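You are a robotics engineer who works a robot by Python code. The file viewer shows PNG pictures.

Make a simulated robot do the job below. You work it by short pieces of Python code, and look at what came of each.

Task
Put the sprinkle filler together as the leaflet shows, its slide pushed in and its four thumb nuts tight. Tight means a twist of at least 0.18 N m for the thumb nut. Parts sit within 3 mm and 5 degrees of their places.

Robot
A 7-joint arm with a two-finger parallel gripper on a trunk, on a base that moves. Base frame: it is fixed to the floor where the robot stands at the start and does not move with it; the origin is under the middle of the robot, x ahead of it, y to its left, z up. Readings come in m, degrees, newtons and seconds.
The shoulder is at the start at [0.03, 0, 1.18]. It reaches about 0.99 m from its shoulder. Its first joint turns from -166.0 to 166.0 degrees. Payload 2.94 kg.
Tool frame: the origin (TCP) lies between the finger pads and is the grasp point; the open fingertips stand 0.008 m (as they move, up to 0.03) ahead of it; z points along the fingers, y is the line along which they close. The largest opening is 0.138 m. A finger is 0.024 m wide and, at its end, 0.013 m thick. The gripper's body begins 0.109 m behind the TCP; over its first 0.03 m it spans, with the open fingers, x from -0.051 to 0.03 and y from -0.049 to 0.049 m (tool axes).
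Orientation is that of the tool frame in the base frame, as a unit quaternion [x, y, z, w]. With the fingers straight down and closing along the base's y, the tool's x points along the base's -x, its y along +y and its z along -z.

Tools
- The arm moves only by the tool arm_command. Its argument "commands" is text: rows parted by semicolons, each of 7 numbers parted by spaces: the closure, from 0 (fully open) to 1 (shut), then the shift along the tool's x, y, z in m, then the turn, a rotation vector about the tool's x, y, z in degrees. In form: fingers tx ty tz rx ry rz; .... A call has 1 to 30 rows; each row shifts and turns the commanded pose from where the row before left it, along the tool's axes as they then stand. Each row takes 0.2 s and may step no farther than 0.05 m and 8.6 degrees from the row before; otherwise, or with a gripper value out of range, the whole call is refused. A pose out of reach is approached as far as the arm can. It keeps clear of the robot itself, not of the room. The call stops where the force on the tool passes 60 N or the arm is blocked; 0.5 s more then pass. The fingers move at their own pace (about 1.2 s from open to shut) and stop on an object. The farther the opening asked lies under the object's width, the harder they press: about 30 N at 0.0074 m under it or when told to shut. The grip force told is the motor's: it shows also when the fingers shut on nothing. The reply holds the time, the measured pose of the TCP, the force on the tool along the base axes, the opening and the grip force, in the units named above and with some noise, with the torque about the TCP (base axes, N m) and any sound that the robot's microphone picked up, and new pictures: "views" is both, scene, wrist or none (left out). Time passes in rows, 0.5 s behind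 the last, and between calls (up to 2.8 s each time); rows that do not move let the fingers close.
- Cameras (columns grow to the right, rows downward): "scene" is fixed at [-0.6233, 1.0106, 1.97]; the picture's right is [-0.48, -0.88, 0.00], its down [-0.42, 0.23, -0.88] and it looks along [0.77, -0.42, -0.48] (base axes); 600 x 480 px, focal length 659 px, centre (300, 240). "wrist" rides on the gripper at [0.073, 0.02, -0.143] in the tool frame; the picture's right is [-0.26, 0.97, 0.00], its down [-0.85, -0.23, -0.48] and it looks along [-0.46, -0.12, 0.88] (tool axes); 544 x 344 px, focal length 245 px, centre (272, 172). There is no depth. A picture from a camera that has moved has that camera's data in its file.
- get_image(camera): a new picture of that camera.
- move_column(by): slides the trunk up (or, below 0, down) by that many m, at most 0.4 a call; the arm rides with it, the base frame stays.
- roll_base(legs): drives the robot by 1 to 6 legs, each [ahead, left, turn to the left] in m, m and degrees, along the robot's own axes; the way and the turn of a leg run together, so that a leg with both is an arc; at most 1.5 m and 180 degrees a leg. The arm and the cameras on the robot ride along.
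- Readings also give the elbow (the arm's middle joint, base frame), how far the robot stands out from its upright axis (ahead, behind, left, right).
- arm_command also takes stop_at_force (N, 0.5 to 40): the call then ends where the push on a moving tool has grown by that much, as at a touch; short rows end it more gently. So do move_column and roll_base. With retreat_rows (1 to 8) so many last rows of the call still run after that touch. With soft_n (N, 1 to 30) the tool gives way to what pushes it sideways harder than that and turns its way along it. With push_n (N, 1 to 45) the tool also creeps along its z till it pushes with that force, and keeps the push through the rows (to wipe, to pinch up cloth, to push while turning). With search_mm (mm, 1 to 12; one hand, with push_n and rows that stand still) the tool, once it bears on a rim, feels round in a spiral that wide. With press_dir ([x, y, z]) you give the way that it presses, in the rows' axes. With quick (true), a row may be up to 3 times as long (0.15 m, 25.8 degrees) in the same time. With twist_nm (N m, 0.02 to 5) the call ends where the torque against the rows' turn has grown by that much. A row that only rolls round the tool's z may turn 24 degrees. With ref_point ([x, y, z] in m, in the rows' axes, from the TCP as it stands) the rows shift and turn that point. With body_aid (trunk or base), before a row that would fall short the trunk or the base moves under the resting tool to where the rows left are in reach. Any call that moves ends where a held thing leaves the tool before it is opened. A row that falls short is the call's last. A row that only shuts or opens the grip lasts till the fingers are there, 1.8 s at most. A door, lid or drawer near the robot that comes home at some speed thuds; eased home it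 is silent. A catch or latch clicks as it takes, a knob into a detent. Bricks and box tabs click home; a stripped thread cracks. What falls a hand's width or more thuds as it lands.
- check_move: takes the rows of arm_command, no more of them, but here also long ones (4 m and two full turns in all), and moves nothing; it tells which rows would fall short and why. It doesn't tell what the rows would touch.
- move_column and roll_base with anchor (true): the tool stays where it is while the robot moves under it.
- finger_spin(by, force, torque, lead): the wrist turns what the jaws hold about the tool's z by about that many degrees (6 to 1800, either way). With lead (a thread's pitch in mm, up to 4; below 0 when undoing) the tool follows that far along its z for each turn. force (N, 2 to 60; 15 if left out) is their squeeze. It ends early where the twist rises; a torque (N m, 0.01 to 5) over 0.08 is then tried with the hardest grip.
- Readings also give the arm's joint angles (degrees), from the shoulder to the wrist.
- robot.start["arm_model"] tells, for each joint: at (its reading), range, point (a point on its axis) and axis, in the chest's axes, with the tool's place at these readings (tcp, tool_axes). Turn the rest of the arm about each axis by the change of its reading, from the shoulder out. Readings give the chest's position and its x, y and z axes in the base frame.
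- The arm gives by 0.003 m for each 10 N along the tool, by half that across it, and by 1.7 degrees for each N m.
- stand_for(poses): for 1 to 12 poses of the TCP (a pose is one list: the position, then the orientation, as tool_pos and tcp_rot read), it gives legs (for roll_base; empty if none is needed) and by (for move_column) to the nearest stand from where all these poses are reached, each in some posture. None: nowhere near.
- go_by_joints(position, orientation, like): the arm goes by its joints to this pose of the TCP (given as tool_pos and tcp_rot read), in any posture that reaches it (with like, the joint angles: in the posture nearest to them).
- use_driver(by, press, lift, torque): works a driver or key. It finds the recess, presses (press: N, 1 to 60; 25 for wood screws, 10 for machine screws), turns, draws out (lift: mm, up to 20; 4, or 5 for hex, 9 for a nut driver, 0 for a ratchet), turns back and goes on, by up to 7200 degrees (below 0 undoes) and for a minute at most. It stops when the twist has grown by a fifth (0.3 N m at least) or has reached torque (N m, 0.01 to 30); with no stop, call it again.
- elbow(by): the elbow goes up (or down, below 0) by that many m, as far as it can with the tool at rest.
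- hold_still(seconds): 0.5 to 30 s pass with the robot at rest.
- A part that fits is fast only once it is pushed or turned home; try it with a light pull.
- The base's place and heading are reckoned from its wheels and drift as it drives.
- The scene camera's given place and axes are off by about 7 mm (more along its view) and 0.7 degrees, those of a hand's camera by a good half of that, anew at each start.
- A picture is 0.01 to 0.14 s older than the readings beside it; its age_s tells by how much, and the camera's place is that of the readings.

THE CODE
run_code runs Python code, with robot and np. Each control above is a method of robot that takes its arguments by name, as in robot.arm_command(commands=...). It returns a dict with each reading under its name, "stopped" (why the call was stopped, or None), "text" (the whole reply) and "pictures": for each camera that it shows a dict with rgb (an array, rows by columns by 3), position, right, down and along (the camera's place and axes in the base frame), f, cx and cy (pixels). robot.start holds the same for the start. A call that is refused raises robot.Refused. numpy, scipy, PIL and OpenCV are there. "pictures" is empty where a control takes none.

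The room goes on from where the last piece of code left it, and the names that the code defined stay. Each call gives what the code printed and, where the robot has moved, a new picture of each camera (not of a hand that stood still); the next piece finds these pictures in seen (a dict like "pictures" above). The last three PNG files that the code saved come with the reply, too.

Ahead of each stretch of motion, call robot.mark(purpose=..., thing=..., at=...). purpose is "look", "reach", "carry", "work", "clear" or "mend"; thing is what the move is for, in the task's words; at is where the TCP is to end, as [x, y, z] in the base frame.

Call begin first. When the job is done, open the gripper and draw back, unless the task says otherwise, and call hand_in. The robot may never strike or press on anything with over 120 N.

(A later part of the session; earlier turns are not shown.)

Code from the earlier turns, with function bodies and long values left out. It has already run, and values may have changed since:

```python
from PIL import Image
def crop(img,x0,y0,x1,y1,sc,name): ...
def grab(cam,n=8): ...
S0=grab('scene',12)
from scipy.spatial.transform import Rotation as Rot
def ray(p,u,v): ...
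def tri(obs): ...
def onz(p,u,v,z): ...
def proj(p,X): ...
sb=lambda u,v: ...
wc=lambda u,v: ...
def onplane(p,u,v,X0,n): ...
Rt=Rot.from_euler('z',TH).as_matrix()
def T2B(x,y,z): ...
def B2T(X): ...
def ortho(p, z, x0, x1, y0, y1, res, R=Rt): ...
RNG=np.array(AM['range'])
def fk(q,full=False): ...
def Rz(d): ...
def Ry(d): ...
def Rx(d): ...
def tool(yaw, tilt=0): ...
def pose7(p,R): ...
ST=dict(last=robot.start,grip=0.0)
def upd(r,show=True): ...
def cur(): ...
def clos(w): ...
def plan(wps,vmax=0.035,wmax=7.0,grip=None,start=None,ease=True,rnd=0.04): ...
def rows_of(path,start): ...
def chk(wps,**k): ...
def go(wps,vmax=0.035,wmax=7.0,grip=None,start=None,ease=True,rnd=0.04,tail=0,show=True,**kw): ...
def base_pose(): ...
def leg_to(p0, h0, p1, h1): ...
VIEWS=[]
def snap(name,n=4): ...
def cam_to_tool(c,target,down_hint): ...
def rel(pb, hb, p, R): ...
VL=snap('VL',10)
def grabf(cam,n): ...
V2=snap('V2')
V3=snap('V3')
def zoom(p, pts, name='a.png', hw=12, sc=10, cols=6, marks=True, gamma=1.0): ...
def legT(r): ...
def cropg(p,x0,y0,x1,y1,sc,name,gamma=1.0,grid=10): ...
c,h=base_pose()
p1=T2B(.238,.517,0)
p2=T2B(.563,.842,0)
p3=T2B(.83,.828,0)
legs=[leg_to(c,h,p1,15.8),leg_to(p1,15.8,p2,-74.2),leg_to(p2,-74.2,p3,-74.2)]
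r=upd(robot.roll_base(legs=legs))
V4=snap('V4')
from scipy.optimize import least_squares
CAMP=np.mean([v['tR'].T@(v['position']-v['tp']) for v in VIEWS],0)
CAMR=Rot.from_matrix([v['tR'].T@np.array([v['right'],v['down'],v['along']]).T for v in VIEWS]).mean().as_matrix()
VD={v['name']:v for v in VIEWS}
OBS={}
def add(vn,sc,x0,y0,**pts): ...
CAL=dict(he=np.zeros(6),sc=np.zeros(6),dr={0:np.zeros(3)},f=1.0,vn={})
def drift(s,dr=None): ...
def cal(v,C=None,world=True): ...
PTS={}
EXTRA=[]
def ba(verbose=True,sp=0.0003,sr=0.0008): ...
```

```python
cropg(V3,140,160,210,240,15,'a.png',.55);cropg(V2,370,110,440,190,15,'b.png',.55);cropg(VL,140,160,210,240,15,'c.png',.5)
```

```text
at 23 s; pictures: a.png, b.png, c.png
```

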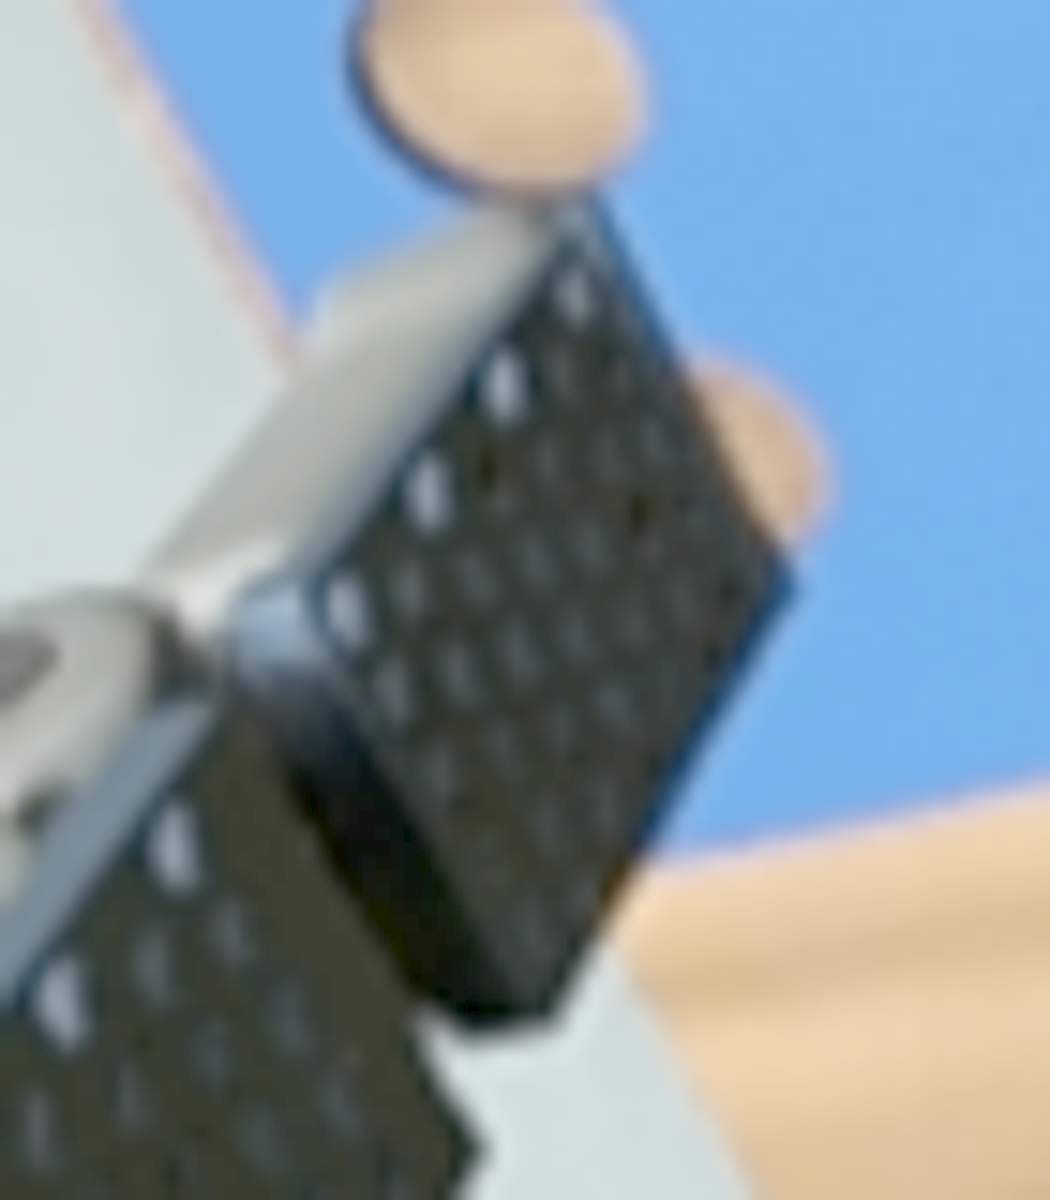

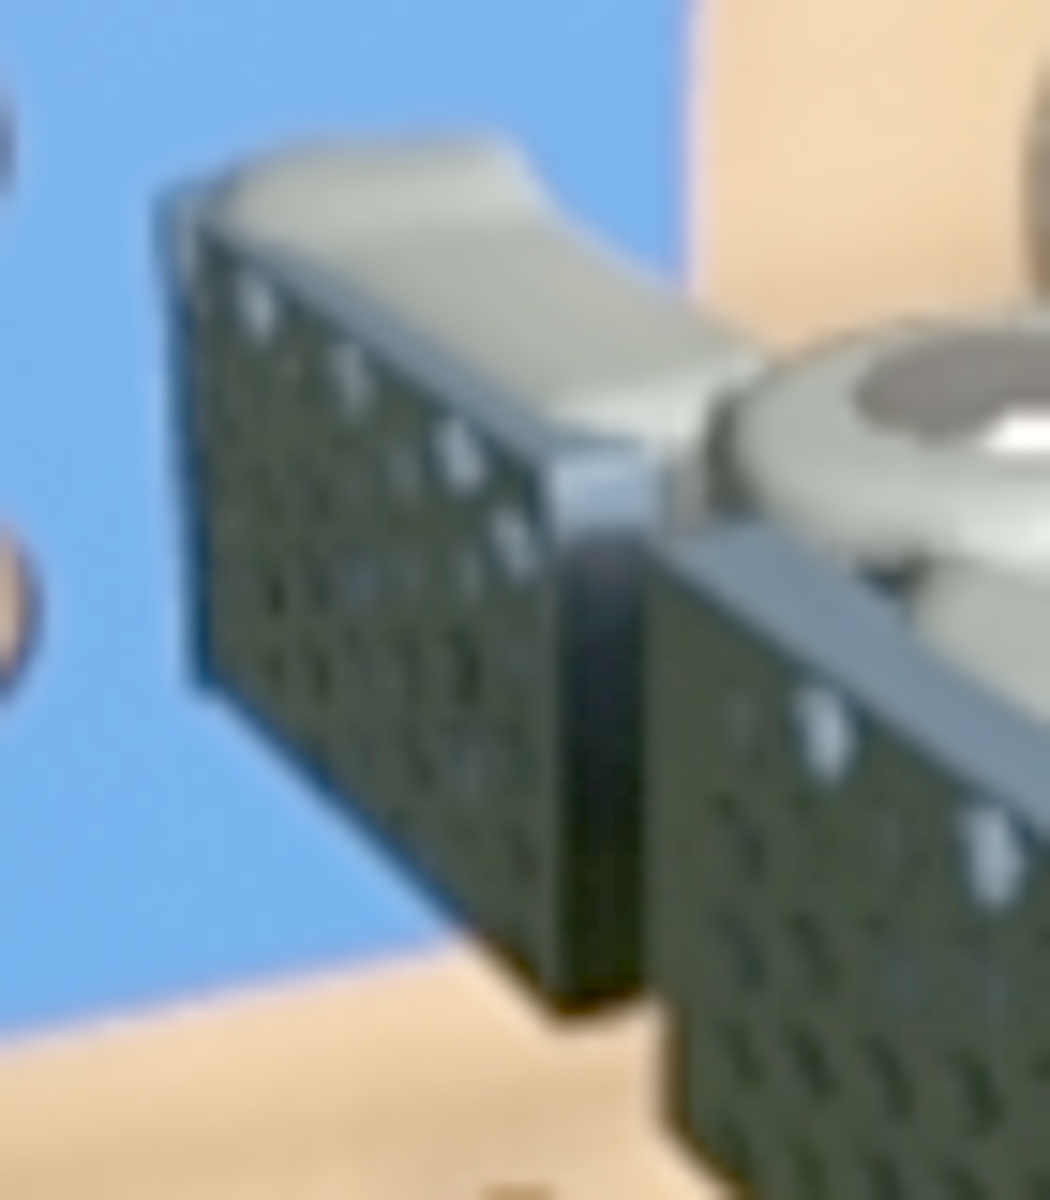

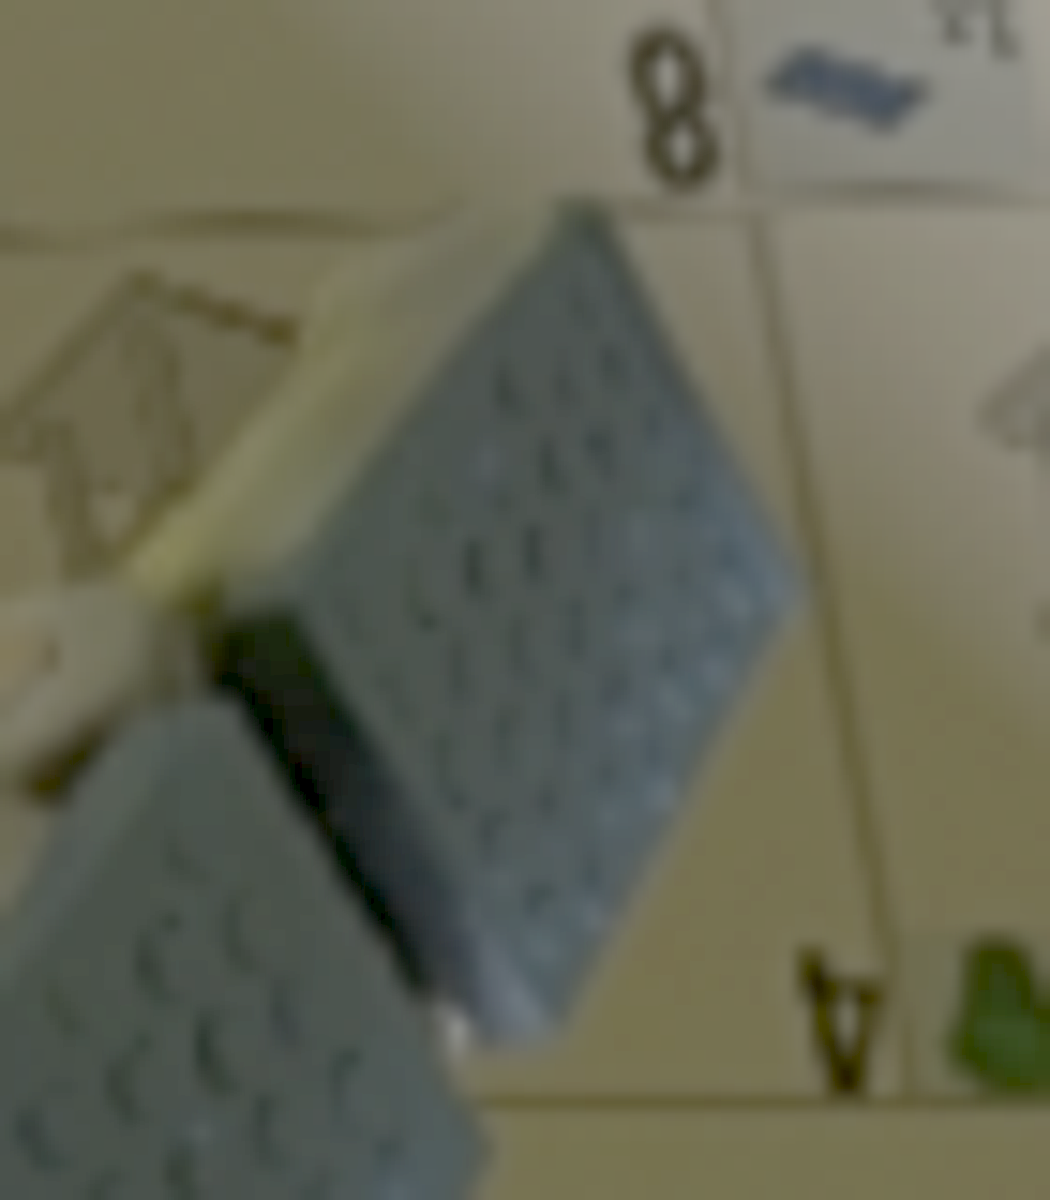

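```python
Lp=np.array([(592,182),(805,590),(545,1045),(290,595)])/15+[140,160];Rp=np.array([(155,185),(192,680),(563,1035),(548,465)])/15+[370,110]
def toolcam(he):
    Rc=CAMR@Rot.from_rotvec(he[3:]).as_matrix()
    return dict(position=CAMP+he[:3],right=Rc[:,0],down=Rc[:,1],along=Rc[:,2],f=245.,cx=272.,cy=172.)
def padres(he,w,zb,zt=0.008,h=0.0691):
    P=lambda y:np.array([[w,y,zt],[-w,y,zt],[-w,y,zb],[w,y,zb]]);c=toolcam(he)
    return np.r_[(proj(c,P(-h))-Lp).ravel(),(proj(c,P(h))-Rp).ravel()]
for free in (0,1):
    s=least_squares(lambda x:np.r_[padres(x[:6],x[6],x[7])/.3,(x[3:6]-CAL['he'][3:])/(0.02 if free else 0.002)],np.r_[CAL['he'],.012,-.028],x_scale=.001)
    print(s.x[:3]*1e3,np.degrees(s.x[3:6]),s.x[6:]*1e3,np.round(padres(s.x[:6],*s.x[6:]),2))
    if not free: PW,PZ=s.x[6:]
EXTRA[:]=[lambda C,P:padres(C['he'],PW,PZ)/0.6]
del OBS[('W0','tab1')]
ba()
for k in sorted(PTS): print(k,B2T(PTS[k]),end='; ')
```

```text
[-0.0368 -3.4755  0.2059] [ 0.1851 -0.3128 -0.0824] [ 11.663  -25.6478] [-0.29  0.14 -0.83 -0.4   0.81  0.05  0.13  0.12  0.51 -0.51  0.16 -0.69 -0.5   0.76 -0.07  0.25]
[-3.0524 -3.9171 -1.9641] [ 1.4886 -0.4776 -0.2419] [ 11.5534 -26.3709] [ 0.36  0.33 -0.64 -0.16  0.23  0.11  0.   -0.21  0.07  0.02 -0.01 -0.37 -0.05  0.47 -0.02 -0.2 ]
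he mm [ 0.3182 -3.3604  0.3991] +- [0.3079 0.3855 0.3147] deg [ 0.0258 -0.3129 -0.0763] +- [0.1003 0.112  0.103 ]
sc [  1.1209   1.8113 -14.4987] [ 0.2873  0.2678 -0.3355]
drift 1 [0.8601 0.3274] -0.12588337258123714
drift 2 [2.1454 1.0883] -0.033303480252538584
drift 3 [-3.2338  0.6283] -0.6403092414630349
S0 42 rms 0.37 [('r1a', 0.9), ('bc3', 1.0)]
V1 28 rms 0.3 [('Bt', 0.9)]
V2 24 rms 0.27 []
V3 33 rms 0.23 []
V4 30 rms 0.34 [('bc3', 1.3)]
VL 1 rms 0.01 []
W0 18 rms 0.33 []
At [ 0.709  -0.0879  0.9567]; BH1 [0.8163 0.0085 0.8111]; BH2 [0.7619 0.0089 0.8104]; BH3 [0.7066 0.0095 0.8107]; Bt [ 0.6131 -0.1017  0.957 ]; Ct [ 0.7384 -0.2811  0.9563]; Dt [ 0.6413 -0.2938  0.9585]; bc1 [ 0.6496 -0.0286  0.8094]; bc2 [ 0.8733 -0.0305  0.8113]; bc3 [0.6508 0.0965 0.8115]; bc4 [0.8729 0.0926 0.8118]; bh1 [ 0.8584 -0.0164  0.8117]; bh2 [ 0.6641 -0.0148  0.812 ]; bh3 [0.6652 0.0817 0.8121]; bh4 [0.8594 0.0798 0.8115]; board1 [ 0.621  -0.039   0.8017]; board2 [0.62   0.5006 0.8027]; g1 [0.7458 0.312  0.8429]; g2 [0.7456 0.384  0.843 ]; g3 [0.7459 0.4563 0.8428]; lbr [ 0.9405 -0.6057  1.2   ]; n1 [0.8669 0.468  0.8154]; n2 [0.926  0.0753 0.816 ]; n3 [1.0009 0.0951 0.8156]; n4 [1.0801 0.0959 0.8157]; o1 [0.9249 0.231  0.8325]; o2 [0.9254 0.2858 0.832 ]; o3 [0.9255 0.3412 0.8323]; oc1 [0.9501 0.2017 0.8327]; oc2 [0.9515 0.3703 0.8319]; oc3 [0.8518 0.3712 0.8317]; oc4 [0.8512 0.2018 0.8328]; pcA [ 0.7324 -0.0672  0.8059]; pcB [ 0.5843 -0.0882  0.8085]; pcD [ 0.6174 -0.3138  0.8083]; r1a [0.715  0.1541 0.8336]; r1b [0.7167 0.2503 0.8332]; r2a [0.9496 0.0266 0.8323]; r2b [1.046  0.0236 0.8319]; tab1 [ 0.5659 -0.3964  0.7968]; w1 [1.0832 0.2685 0.8256]; w2 [0.9884 0.2688 0.824 ]; y1 [0.65   0.1523 0.831 ]; y2 [1.0069 0.2124 0.8312]; y3 [1.0965 0.0481 0.8313];
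at 23 s; pictures: none, as the robot has not moved
```

```python
S4=grab('scene',6);S4['name']='S4';VD['S4']=S4
cropg(S0,140,170,260,250,11,'a.png',.6);cropg(S4,10,110,240,340,6,'b.png',.6)
cS=cal(S0)
for n,(u,v) in dict(bl=(154,189),fl=(215,221),fr=(437,132)).items(): print(n,B2T(onz(cS,u,v,1.2)))
for n,(u,v) in dict(t_near_r=(447,304),t_far_r=(313,240),t_far_l=(90,346),t_near_l=(222,463)).items(): print(n,B2T(onz(cS,u,v,0.80)))
c4=cal(V4);print('wall line',B2T(onz(c4,1548/3,0,.80)),B2T(onz(c4,1497/3,400/3,.80)))
```

```text
bl [1.1515 0.2457 1.2   ]
fl [0.8789 0.2461 1.2   ]
fr [ 0.8833 -0.725   1.2   ]
t_near_r [ 0.5632 -0.3932  0.8   ]
t_far_r [ 1.1452 -0.3915  0.8   ]
t_far_l [1.1457 0.5089 0.8   ]
t_near_l [0.5527 0.5112 0.8   ]
wall line [1.1549 0.4016 0.8   ] [1.1605 0.209  0.8   ]
at 23 s; pictures: a.png, b.png
```

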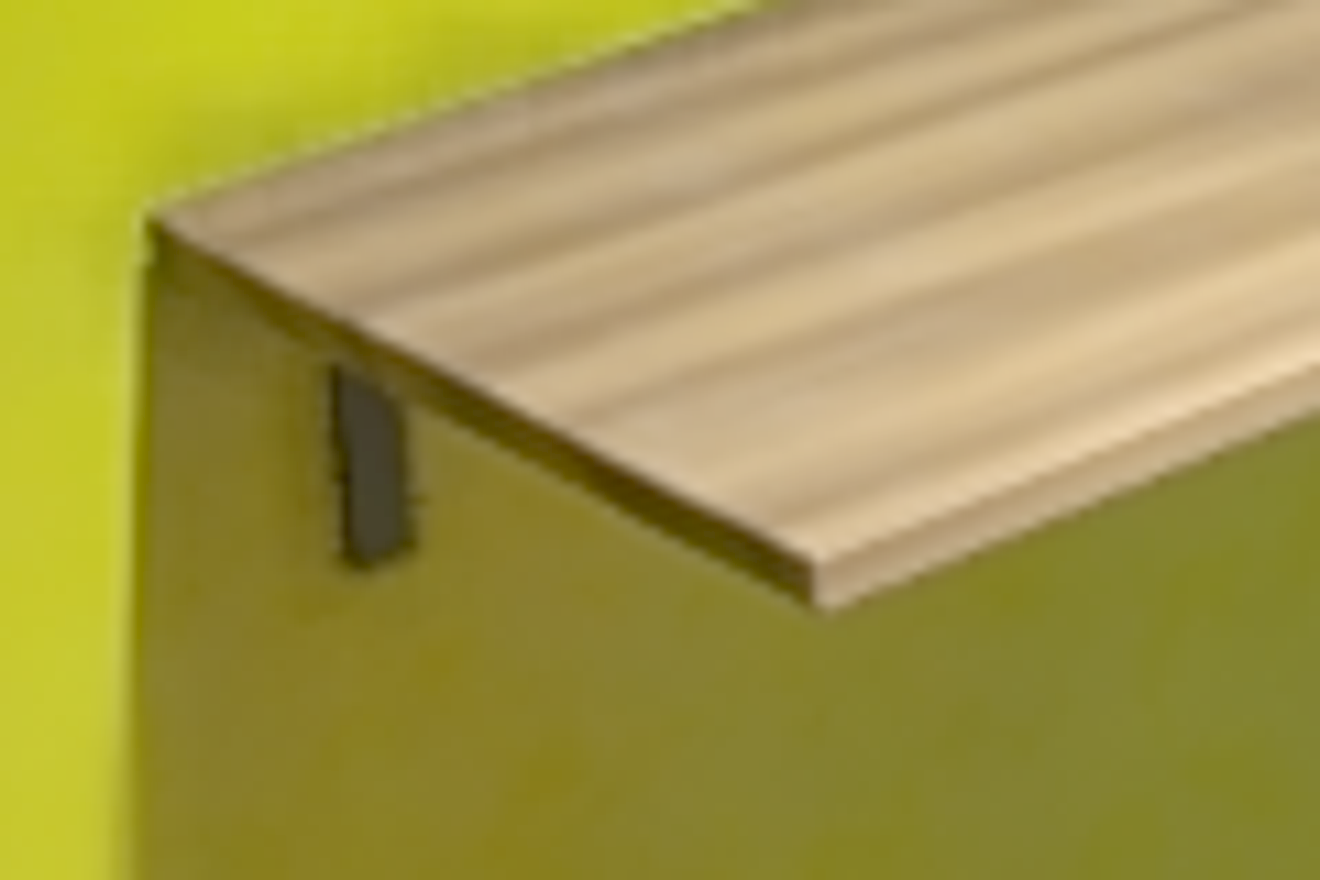

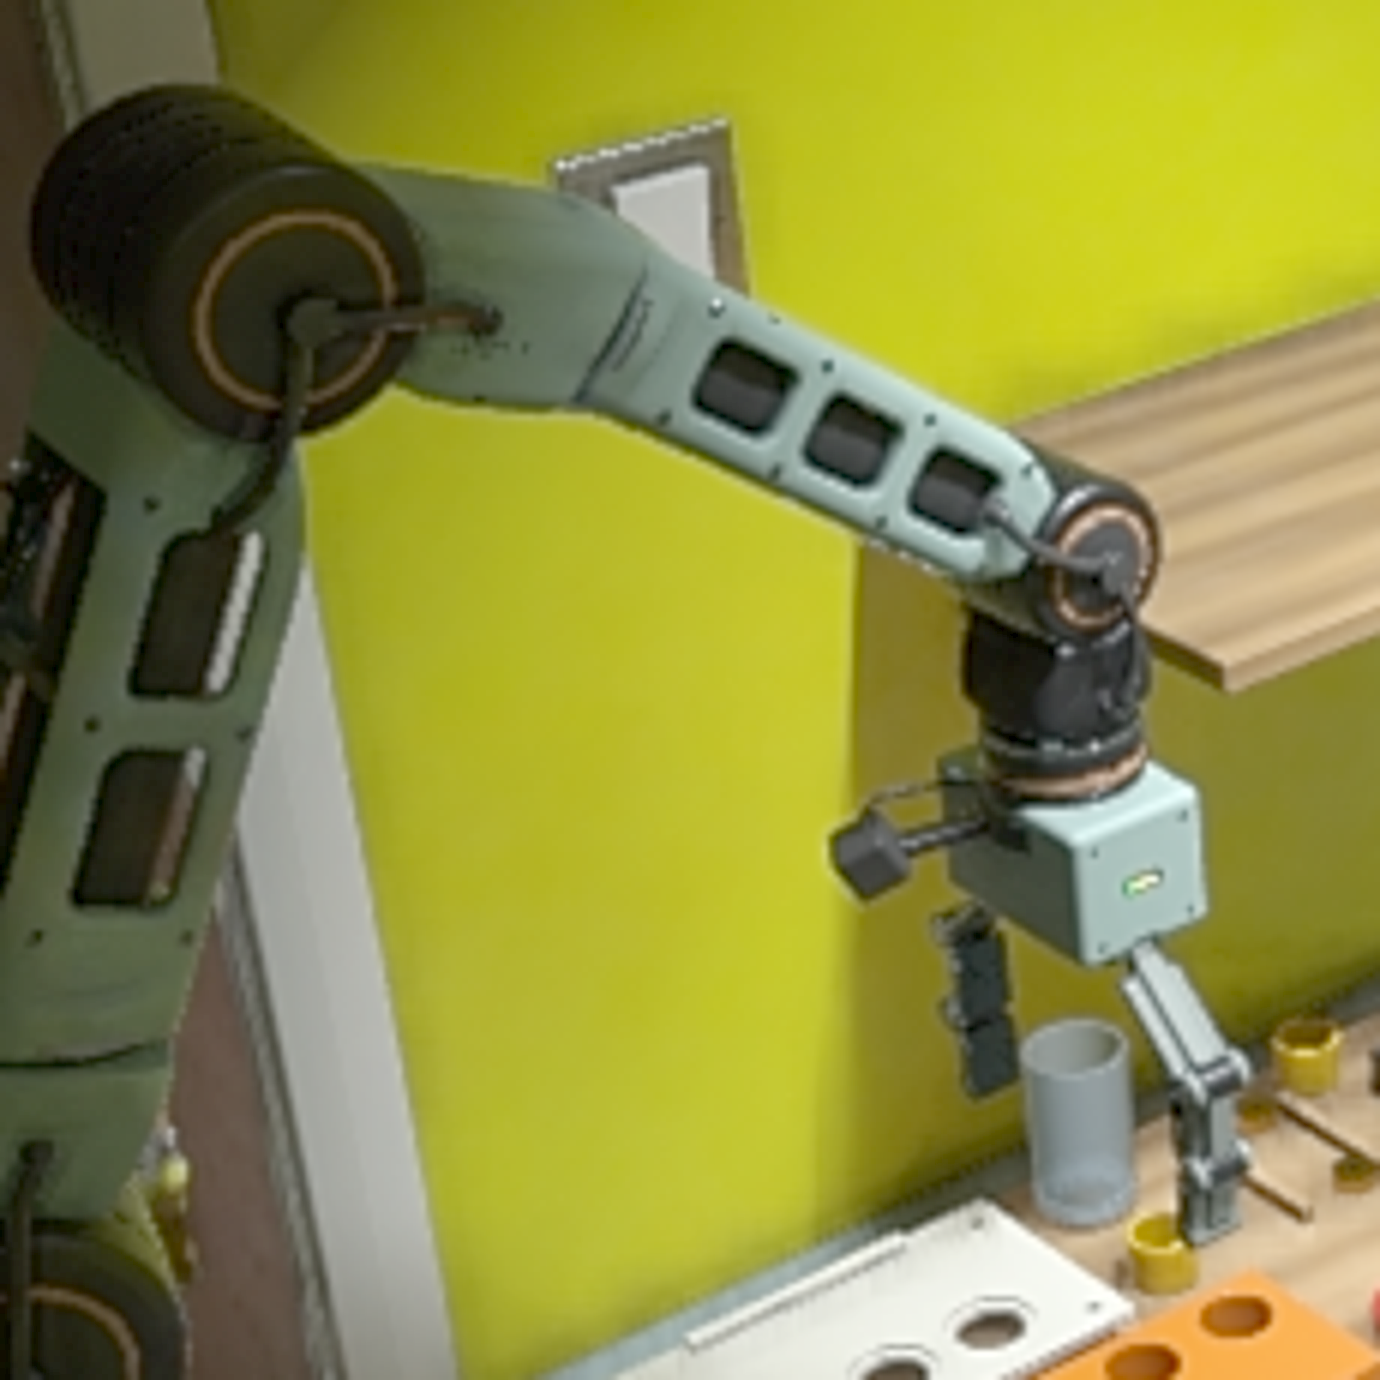

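```python
print('bracket',B2T(onplane(cS,173.5,221,T2B(1.148,0,0),Rt[:,0])))
M1=Rz(16)
for (u,v) in [(470,445),(432,478),(545,400)]:
    for yy in (0.0,0.08):
        X=onplane(cS,u,v,np.array([.257,-.034,0])+M1[:,1]*yy,M1[:,1]);print((u,v),yy,M1.T@(X-np.array([.257,-.034,0])))
def ik(p,R,qi,sw=0.0):
    # p,R in chest frame; sw: elbow's swivel (deg) off the upright plane
    def f(q):
        pp,RR,ps=fk(q,True);s,e,w=ps[1],ps[3],ps[5];a=(w-s)/np.linalg.norm(w-s);n=np.cross([0,0,1.],a);n/=np.linalg.norm(n);up=np.cross(a,n)
        ee=e-s
        return np.r_[(pp-p)*100,Rot.from_matrix(RR.T@R).as_rotvec()*30,(ee@n*np.cos(np.radians(sw))-ee@up*np.sin(np.radians(sw)))*10]
    s=least_squares(f,np.clip(qi,RNG[:,0]+.1,RNG[:,1]-.1),bounds=(RNG[:,0],RNG[:,1]));return s.x,np.linalg.norm(s.fun[:3])/100
SH=np.array([[0.878,-0.73,1.183],[1.16,0.247,1.20]])
def boxd(P,B): return np.linalg.norm(np.maximum(np.maximum(B[0]-P,P-B[1]),0),axis=-1)
def armpts(q,c,h):
    p,R,ps=fk(q,True);M=Rz(h);W=lambda x:(Rt.T@(c+M@x))
    w,f5,e=ps[5],ps[4],ps[3];a6=np.cross(w-f5,R[:,2]);a6/=np.linalg.norm(a6)
    P=[(W(w+a6*t),.031) for t in (-.025,0,.025)]+[(W(w+(f5-w)*t),.031+.006*t) for t in np.linspace(0,1,10)]+[(W(f5+(e-f5)*t),.048) for t in (0.3,.6,1)]
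    P+=[(W(p-R[:,2]*t),.045) for t in (.2,.23)]+[(W(p+R@np.array([x,y,z])),0.003) for x in (-.051,.03) for y in (-.052,.052) for z in (-.109,-.14,-.18)]
    return np.array([a for a,b in P]),np.array([b for a,b in P])
def clear(path,c=None,h=None,sw=0,qi=None,verbose=False):
    if c is None: c,h=base_pose()
    q=np.array(ST['last']['joint angles'],float) if qi is None else qi;out=[]
    for p,R,*_ in path:
        q,err=ik(Rz(-h)@(p-c),Rz(-h)@R,q,sw);P,r=armpts(q,c,h);d=(boxd(P,SH)-r).min();dw=(1.150-P[:,0]-r).min();out.append((d,dw,err,q[3],q[5]))
        if verbose: print(B2T(p),'shelf %.3f wall %.3f err %.4f'%(d,dw,err),np.round(q))
    o=np.array(out);print('min shelf %.3f wall %.3f  ikerr %.4f  q4min %.0f q6 %.0f..%.0f'%(o[:,0].min(),o[:,1].min(),o[:,2].max(),o[:,3].min(),o[:,4].min(),o[:,4].max()));return o
c,h=base_pose()
for dz in (0,-.1,-.2):
  for tl in (10,15,20):
    cc=c+[0,0,dz];R=tool(15.8-90,tl);tip=lambda x,y,z:T2B(x,y,z)-R[:,2]*0.03
    print(dz,tl,end=' ');clear([(tip(1.08,.095,.809),R),(tip(1.08,.095,.83),R),(tip(1.03,.11,.845),R),(tip(1.01,.15,.85),R),(tip(1.0,.2,.85),R),(tip(1.0,.25,.85),R)],cc,h)
```

```text
bracket [1.148  0.1946 1.0835]
(470, 445) 0.0 [ 0.0305 -0.      0.6231]
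(470, 445) 0.08 [-0.0071  0.08    0.7085]
(432, 478) 0.0 [ 0.1285 -0.      0.4184]
(432, 478) 0.08 [0.0846 0.08   0.5169]
(545, 400) 0.0 [-0.1331 -0.      0.8882]
(545, 400) 0.08 [-0.1602  0.08    0.9566]
0 10 min shelf -0.032 wall 0.015  ikerr 0.0000  q4min 34 q6 28..58
0 15 min shelf -0.031 wall 0.015  ikerr 0.0000  q4min 48 q6 20..46
0 20 min shelf -0.012 wall 0.015  ikerr 0.0000  q4min 58 q6 13..36
-0.1 10 min shelf -0.024 wall 0.015  ikerr 0.0000  q4min 36 q6 39..67
-0.1 15 min shelf -0.019 wall 0.015  ikerr 0.0000  q4min 50 q6 32..55
-0.1 20 min shelf -0.004 wall 0.015  ikerr 0.0000  q4min 60 q6 24..44
-0.2 10 min shelf -0.011 wall 0.015  ikerr 0.0000  q4min 21 q6 52..82
-0.2 15 min shelf -0.003 wall 0.015  ikerr 0.0000  q4min 43 q6 45..66
-0.2 20 min shelf 0.007 wall 0.015  ikerr 0.0000  q4min 55 q6 38..56
at 23 s; pictures: none, as the robot has not moved
```

```python
def tv(*obs):
    X,e=tri([(cal(VD[n]),x0+u/sc,y0+v/sc) for n,sc,x0,y0,u,v in obs]);return B2T(X),e
print('w far right',*tv(('S0',8,95,270,631,316),('V3',10,200,205,1400,700),('V4',3,0,0,1419,368)))
print('w near right',*tv(('S0',8,95,270,833,468),('V3',10,200,205,1320,268)))
print('w left',B2T(onz(cS,95+293/8,270+748/8,.825)),B2T(onz(cS,95+100/8,270+583/8,.825)),B2T(onz(cS,90+175/4,240+471/4,.825)),B2T(onz(cS,90+99/4,240+408/4,.825)))
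print('w front edge V4',B2T(onz(c4,1143/3,20/3,.825)),B2T(onz(c4,1159/3,340/3,.825)))
print('ridge',*tv(('S0',8,95,270,521,366),('V4',3,0,0,1432,272),('V3',3,0,0,1095,813)))
print('t2',*tv(('S0',4,90,240,706,317),('V3',3,0,0,769,563),('V4',3,0,0,888,730),('V2',3,0,0,1509,401)))
print('t3',*tv(('S0',8,95,270,722,674),('V4',3,0,0,814,243)))
print('t1',B2T(onz(cS,175+200/14,272+180/14,.897)),B2T(onz(cal(V2),1512/3,828/3,.897)))
print('stickR near top',*tv(('V2',12,360,180,562,520),('V3',10,200,205,503,468),('S0',14,175,272,935,452)))
print('stickR far top',*tv(('V2',12,360,180,565,902),('V3',10,200,205,616,742),('S0',14,175,272,684,286)))
print('stickL near top',*tv(('V2',12,360,180,908,452),('V3',10,200,205,748,417),('S0',14,175,272,740,550)))
print('stickL far top',*tv(('V2',12,360,180,888,850),('V3',10,200,205,846,703),('S0',14,175,272,490,380)))
def TIP(w): # fingertip advance at opening w (model, to be checked)
    L=.0823;a=w/2+.012-.025;return 0.03-(L-np.sqrt(L*L-a*a))
print([round(TIP(w),4) for w in (.138,.126,.1,.06,.04,.02,0)])
R27=tool(15.8-90,27);tp=lambda x,y,z,R=R27:T2B(x,y,z)-R[:,2]*0.03
for dz in (0,-.1):
    cc=c+[0,0,dz];p,R=cur()
    path,_=plan([(tp(.96,.29,.95),R27),(tp(1.015,.16,.875),R27),(tp(1.06,.108,.848),R27),(tp(1.08,.095,.835),R27),(tp(1.08,.092,.812),R27)],start=(p+[0,0,dz],R))
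    o=clear(path,cc,h);print(np.round(o[:,0],3))
```

```text
w far right [1.0998 0.2533 0.8249] [0.0006, 0.0008, 0.0004]
w near right [0.9751 0.2545 0.8209] [0.0005, 0.0005]
w left [0.969  0.4815 0.825 ] [1.0928 0.4809 0.825 ] [0.9859 0.4643 0.825 ] [1.0823 0.4644 0.825 ]
w front edge V4 [0.9745 0.4432 0.825 ] [0.9726 0.3043 0.825 ]
ridge [1.095  0.3056 0.8306] [0.001, 0.0015, 0.0008]
t2 [0.7914 0.1572 0.8991] [0.0006, 0.0009, 0.0008, 0.0008]
t3 [0.8222 0.4066 0.8981] [0.0006, 0.0006]
t1 [1.0829 0.2028 0.897 ] [1.0773 0.2059 0.897 ]
stickR near top [0.9929 0.0787 0.8137] [0.0003, 0.0008, 0.0009]
stickR far top [1.081  0.0781 0.8154] [0.0004, 0.0005, 0.0009]
stickL near top [0.993  0.1331 0.8134] [0.0003, 0.0006, 0.0005]
stickL far top [1.0816 0.1325 0.8155] [0.0007, 0.0006, 0.0012]
[np.float64(0.008), np.float64(0.0131), np.float64(0.0212), np.float64(0.0282), np.float64(0.0297), np.float64(0.0299), np.float64(0.029)]
min shelf 0.011 wall 0.015  ikerr 0.0000  q4min 68 q6 11..48
[0.071 0.071 0.072 0.076 0.082 0.087 0.077 0.065 0.055 0.034 0.016 0.011 0.017 0.012 0.018 0.026]
min shelf 0.014 wall 0.015  ikerr 0.0000  q4min 70 q6 24..49
[0.086 0.085 0.086 0.088 0.09  0.083 0.068 0.059 0.043 0.023 0.014 0.02  0.02  0.029 0.036]
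at 23 s; pictures: none, as the robot has not moved
```

```python
ZB=0.8056
CYL={'t1':(1.080,.203,.0245,.898),'t2':(.7914,.157,.0245,.898),'t3':(.822,.4066,.0245,.898),'y1':(.650,.152,.017,.831),'y2':(1.007,.212,.017,.831),'y3':(1.0965,.048,.017,.831),
 'g1':(.746,.312,.021,.843),'g2':(.746,.384,.021,.843),'g3':(.746,.456,.021,.843),'n1':(.867,.468,.012,.816),'n2':(.926,.075,.012,.816),'n3':(1.001,.095,.012,.816),'n4':(1.080,.096,.012,.816),
 'l1':(.889,.144,.026,.83),'l2':(.925,.438,.026,.83),'l3':(.678,.333,.026,.83),'knob':(.83,.286,.01,.845),
 'A':(.709,-.088,.008,.958),'B':(.613,-.102,.008,.958),'C':(.738,-.281,.008,.958),'D':(.642,-.294,.008,.958)}
BOX={'sR':(.993,1.082,.0745,.0825,.8156),'sL':(.993,1.082,.129,.137,.8156),'white':(.974,1.099,.254,.481,.831),'slide':(.851,.951,.202,.371,.8325),'r1':(.704,.728,.139,.265,.833),'r2':(.935,1.061,.013,.037,.833),'blue':(.65,.874,-.03,.095,.812)}
def grip_pts(w):
    t=TIP(w);d=t-.008;P=[]
    for s in (-1,1):
        for x in (-.012,0,.012):
            for y in (w/2,w/2+.013):
                for z in np.linspace(t,t-.034,4): P.append((x,s*y,z))
        for x in (-.015,.015):
            for y,z in [(w/2+.0185,-.034+d),(w/2+.009,-.0245+d),(w/2,-.04+d),(w/2,-.07+d),(w/2+.02,-.05+d),(w/2+.0235,-.07+d),((w/2+.0235+.04)/2,-.09+d/2)]: P.append((x,s*y,z))
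    for x in np.linspace(-.051,.03,5):
        for y in np.linspace(-.049,.049,5): P.append((x,y,-.109))
    for a in np.radians(np.arange(0,360,60)):
        for z in (-.135,-.16): P.append((.08+.016*np.cos(a),.018+.016*np.sin(a),z))
    return np.array(P)
def gclear(path,skip=(),w=None):
    best={}
    for i,(p,R,*g) in enumerate(path):
        ww=w if w is not None else (1-g[0])*.138
        P=(p+grip_pts(ww)@R.T)@Rt
        for k,(x,y,r,zt) in CYL.items():
            if k in skip: continue
            a=np.hypot(P[:,0]-x,P[:,1]-y)-r;b=P[:,2]-zt;d=np.where((a<0)&(b<0),np.maximum(a,b),np.hypot(np.maximum(a,0),np.maximum(b,0))).min()
            if d<best.get(k,(9,))[0]: best[k]=(round(float(d),4),i)
        for k,(x0,x1,y0,y1,zt) in BOX.items():
            if k in skip: continue
            d=boxd(P,np.array([[x0,y0,.8],[x1,y1,zt]])).min()
            if d<best.get(k,(9,))[0]: best[k]=(round(float(d),4),i)
        for k,d in (('wall',1.15-P[:,0].max()),('board',P[:,2].min()-ZB)):
            if d<best.get(k,(9,))[0]: best[k]=(round(float(d),4),i)
    print('near:',sorted([(v,k) for k,v in best.items() if v[0]<.025]))
ST['stand']=3
def w2r(p,R):
    M,t=drift(ST['stand']);return M.T@(np.asarray(p)-t),M.T@R
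def r2w(p,R):
    M,t=drift(ST['stand']);return M@p+t,M@R
def curw(): return r2w(*cur())
def W(wps): return [(*w2r(w[0],w[1]),*w[2:]) for w in wps]
def basew():
    c,h=base_pose();M,t=drift(ST['stand']);return M@c+t,h+np.degrees(CAL['dr'].get(ST['stand'],np.zeros(3))[2])
def test(wps,skip=(),dz=0,start=None,**k):
    p,R=start or curw();path,_=plan(wps,start=(p+[0,0,dz],R),**k);c,h=basew();print(len(path),'rows',end='; ');o=clear(path,c+[0,0,dz],h);gclear(path,skip);return o
def gow(wps,**k):
    if k.get('start') is not None: k['start']=w2r(*k['start'])
    return go(W(wps),**k)
def mark(purpose,thing,p): robot.mark(purpose=purpose,thing=thing,at=[round(float(v),4) for v in w2r(p,np.eye(3))[0]])
def snapw(name,n=4):
    v=snap(name,n);v['stand']=ST['stand'];VD[name]=v;return v
def tipT(x,y,z,R,w=0.04): return T2B(x,y,z)-R[:,2]*TIP(w)
R35=tool(15.8-90,35);g45=clos(.045)
wA=[(tipT(.955,.29,.915,R35),R35,clos(.07)),(tipT(1.0,.165,.865,R35),R35,g45)]
wB=[(tipT(1.03,.115,.85,R35),R35,g45),(tipT(1.075,.10,.838,R27),R27,clos(.04)),(tipT(1.08,.092,.813,R27),R27,clos(.04))]
o=test(wA+wB,dz=-.1);print(np.round(o[:,0],3));print(B2T(basew()[0]),basew()[1])
```

```text
15 rows; min shelf 0.030 wall 0.015  ikerr 0.0000  q4min 71 q6 11..48
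near: [((0.002, 14), 'board'), ((0.0028, 14), 'sR'), ((0.0037, 10), 't1'), ((0.0084, 14), 'n4'), ((0.0165, 14), 'y3'), ((0.0201, 14), 'sL'), ((0.021, 14), 'wall')]
[0.09  0.096 0.104 0.114 0.125 0.132 0.117 0.107 0.083 0.063 0.05  0.046 0.031 0.03  0.036]
[0.8372 0.828  1.1793] -75.07111341246878
at 23 s; pictures: none, as the robot has not moved
```

```python
R30=tool(15.8-90,30);R25=tool(15.8-90,25)
wA=[(tipT(.95,.28,.915,R35),R35,clos(.07)),(tipT(.99,.13,.862,R35),R35,g45)]
wB=[(tipT(1.01,.10,.85,R30),R30,clos(.04)),(tipT(1.076,.093,.835,R25),R25,clos(.04)),(tipT(1.08,.092,.8125,R25),R25,clos(.04))]
o=test(wA+wB,dz=-.1,vmax=.015,rnd=.02);print(np.round(o[:,0],3))
cam=cal(V4);p,R=wA[-1][:2];tc=toolcam(CAL['he'])
print('nut in picture at',proj(tc,R.T@(PTS['n4']-p)),'cam',B2T(p+R@tc['position']))
```

```text
32 rows; min shelf 0.017 wall 0.015  ikerr 0.0000  q4min 68 q6 11..49
near: [((0.0018, 31), 'board'), ((0.002, 31), 'sR'), ((0.0077, 30), 'n4'), ((0.0163, 31), 'y3'), ((0.0207, 31), 'sL'), ((0.021, 31), 'wall'), ((0.0212, 27), 'n3')]
[0.089 0.09  0.093 0.096 0.1   0.103 0.108 0.112 0.117 0.121 0.125 0.12  0.112 0.106 0.101 0.093 0.082 0.072 0.062 0.054 0.047 0.043 0.037 0.033
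 0.027 0.022 0.019 0.017 0.017 0.019 0.025 0.03 ]
nut in picture at [371.9648 104.0193] cam [1.006  0.2887 0.9611]
at 23 s; pictures: none, as the robot has not moved
```

```python
o=test(wA,dz=-.11)
mark('reach','thumb nut (the far one, out of reach from the front)',tipT(1.08,.092,.8125,R27))
r=upd(robot.move_column(by=-0.11));print(r['stands out'],r['chest position'])
gow(wA,rnd=.05)
V5=snapw('V5');crop(V5['rgb'],0,0,544,344,3,'a.png')
o=clear([curw()],*basew(),verbose=True);print(r['chest position'],ST['last']['chest position'])
```

```text
12 rows; min shelf 0.042 wall 0.105  ikerr 0.0000  q4min 97 q6 11..48
near: []
t 24.7 pos [0.6876 0.5822 0.9406] T [0.8201 0.373  0.9406] F [-0.5, 1.0, -0.7] M [0.03, -0.03, 0.02] open 0.1382 gf 0.1 | stopped: None
    joint angles: [15.0, 16.3, 15.8, 113.3, -5.5, 51.1, 3.5] | elbow: [0.5965, 0.8596, 1.4067] | robot x, y, heading: [0.5727, 1.022, -74.7]
[0.505, 0.283, 0.283, 0.283] [0.5749, 1.021, 1.0701]
t 28.0 pos [0.9131 0.4126 0.8863] T [0.9909 0.1484 0.8863] F [-1.1, -0.3, 0.3] M [-0.02, -0.03, -0.02] open 0.0448 gf 0.1 | stopped: None
    joint angles: [-15.1, 37.7, 4.1, 97.6, -49.1, 16.2, 60.9] | elbow: [0.7143, 0.7792, 1.3318] | joints allow a turn about the tool's z of: [210.0, -250.0] | robot x, y, heading: [0.5727, 1.022, -74.7]
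[0.9885 0.1477 0.8863] shelf 0.042 wall 0.105 err 0.0000 [-18.  38.  -0.  98. -43.  15.  56.]
min shelf 0.042 wall 0.105  ikerr 0.0000  q4min 98 q6 15..15
[0.5749, 1.021, 1.0701] [0.5755, 1.0219, 1.0705]
at 28 s; pictures: scene, wrist, a.png
```

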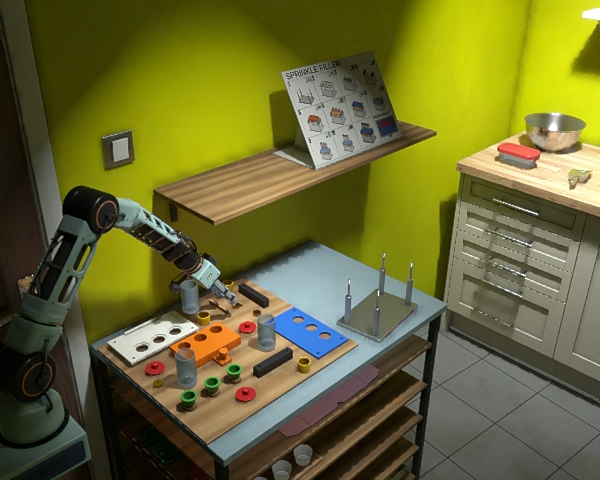

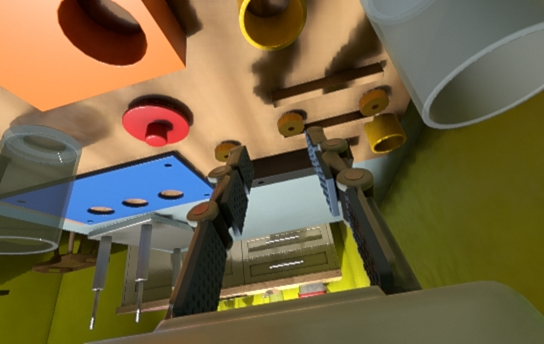

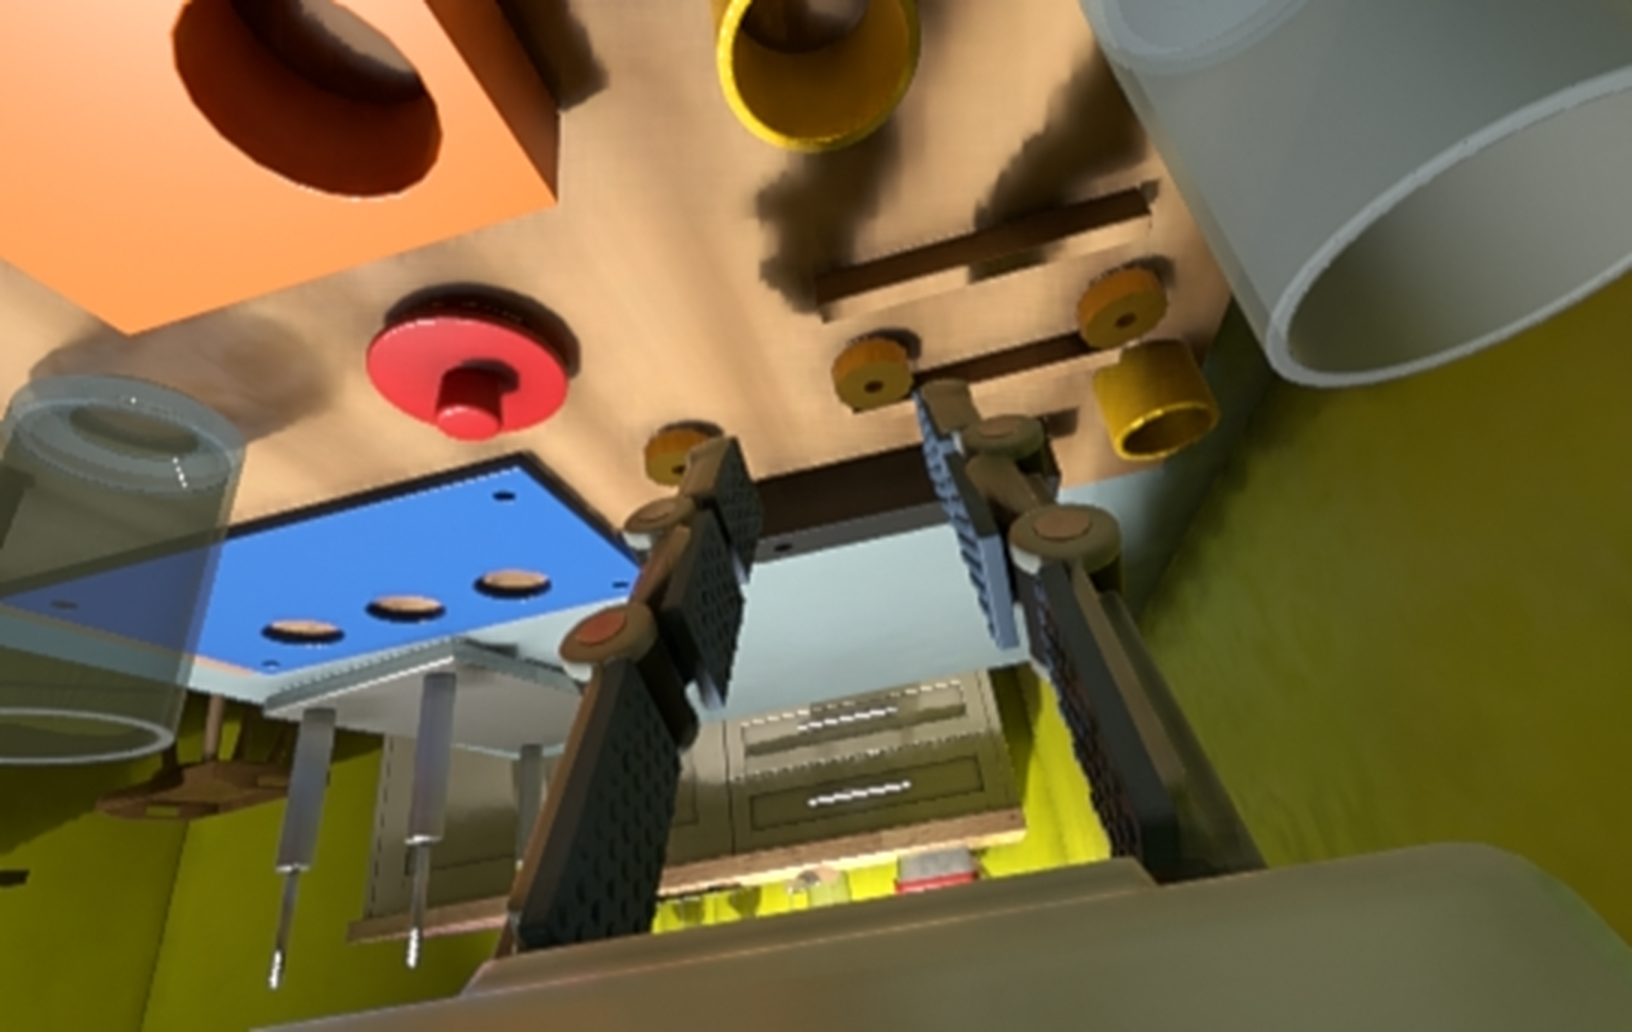

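```python
add('V5',3,0,0,n4=(1126,320),n3=(874,386),bh4=(504,496),bh1=(620,585),bh3=(64,605),bh2=(270,665),BH1=(513,583),BH2=(406,608),BH3=(303,631),oc1=(556,202),oc4=(129,335),r2a=(783,548),y3=(1166,429),At=(412,966),Bt=(274,986),bc4=(521,464))
ba()
for k in ('n3','n4','y3','y2','r2a','oc1','bc4'): print(k,B2T(PTS[k]))
c5=cal(V5)
print('sticks',[B2T(onz(c5,u/3,v/3,.8156)) for u,v in [(816,305),(1148,210),(918,390),(1085,349)]],[B2T(onz(c5,u/3,v/3,ZB)) for u,v in [(818,277),(1140,187),(918,372),(1078,332)]])
print('slide corner bottom',B2T(onplane(c5,561/3,110/3,PTS['oc1'],Rt[:,1])))
tc=toolcam(CAL['he'])
print('tips',onplane(tc,737/3,438/3,np.array([0,-.0224,0]),np.array([0,1.,0])),onplane(tc,764/3,512/3,np.array([0,-.0224,0]),np.array([0,1.,0])),onplane(tc,913/3,388/3,np.array([.012,0,0]),np.array([1.,0,0])),onplane(tc,737/3,438/3,np.array([.012,0,0]),np.array([1.,0,0])))
cropg(V5,200,60,420,250,7,'a.png',.7)
```

```text
he mm [ 0.7361 -3.0058  0.2256] +- [0.2787 0.3438 0.3344] deg [-0.1015 -0.4053  0.0298] +- [0.0807 0.0932 0.0866]
sc [  2.3794   2.3506 -17.5909] [ 0.4053  0.3546 -0.3073]
drift 1 [ 0.1835 -0.7962] -0.16289176673656694
drift 2 [ 2.3388 -0.7204] 0.003079298584262948
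drift 3 [-3.2565 -0.5352] -0.6015528042243188
S0 42 rms 0.37 [('r1a', 0.9), ('bc3', 1.0)]
V1 28 rms 0.3 [('Bt', 0.9)]
V2 24 rms 0.28 []
V3 33 rms 0.34 [('At', 1.0), ('oc4', 0.8)]
V4 30 rms 0.38 [('bc3', 1.3)]
V5 16 rms 0.38 [('At', 1.3)]
VL 1 rms 0.01 []
W0 18 rms 0.33 []
n3 [1.0002 0.0925 0.8177]
n4 [1.0797 0.0931 0.8178]
y3 [1.0956 0.0456 0.8331]
y2 [1.0067 0.2097 0.8326]
r2a [0.9488 0.0243 0.8342]
oc1 [0.9502 0.1985 0.8339]
bc4 [0.8731 0.0897 0.811 ]
sticks [array([0.9904, 0.1325, 0.8156]), array([1.0803, 0.1337, 0.8156]), array([1.014 , 0.081 , 0.8156]), array([1.0693, 0.0801, 0.8156])] [array([0.9925, 0.1324, 0.8056]), array([1.0818, 0.1323, 0.8056]), array([1.0157, 0.0771, 0.8056]), array([1.0704, 0.0765, 0.8056])]
slide corner bottom [0.9508 0.1985 0.8055]
tips [ 0.0112 -0.0224  0.0276] [-0.0112 -0.0224  0.0288] [0.012  0.0226 0.0285] [ 0.012  -0.0219  0.0253]
at 28 s; pictures: a.png
```

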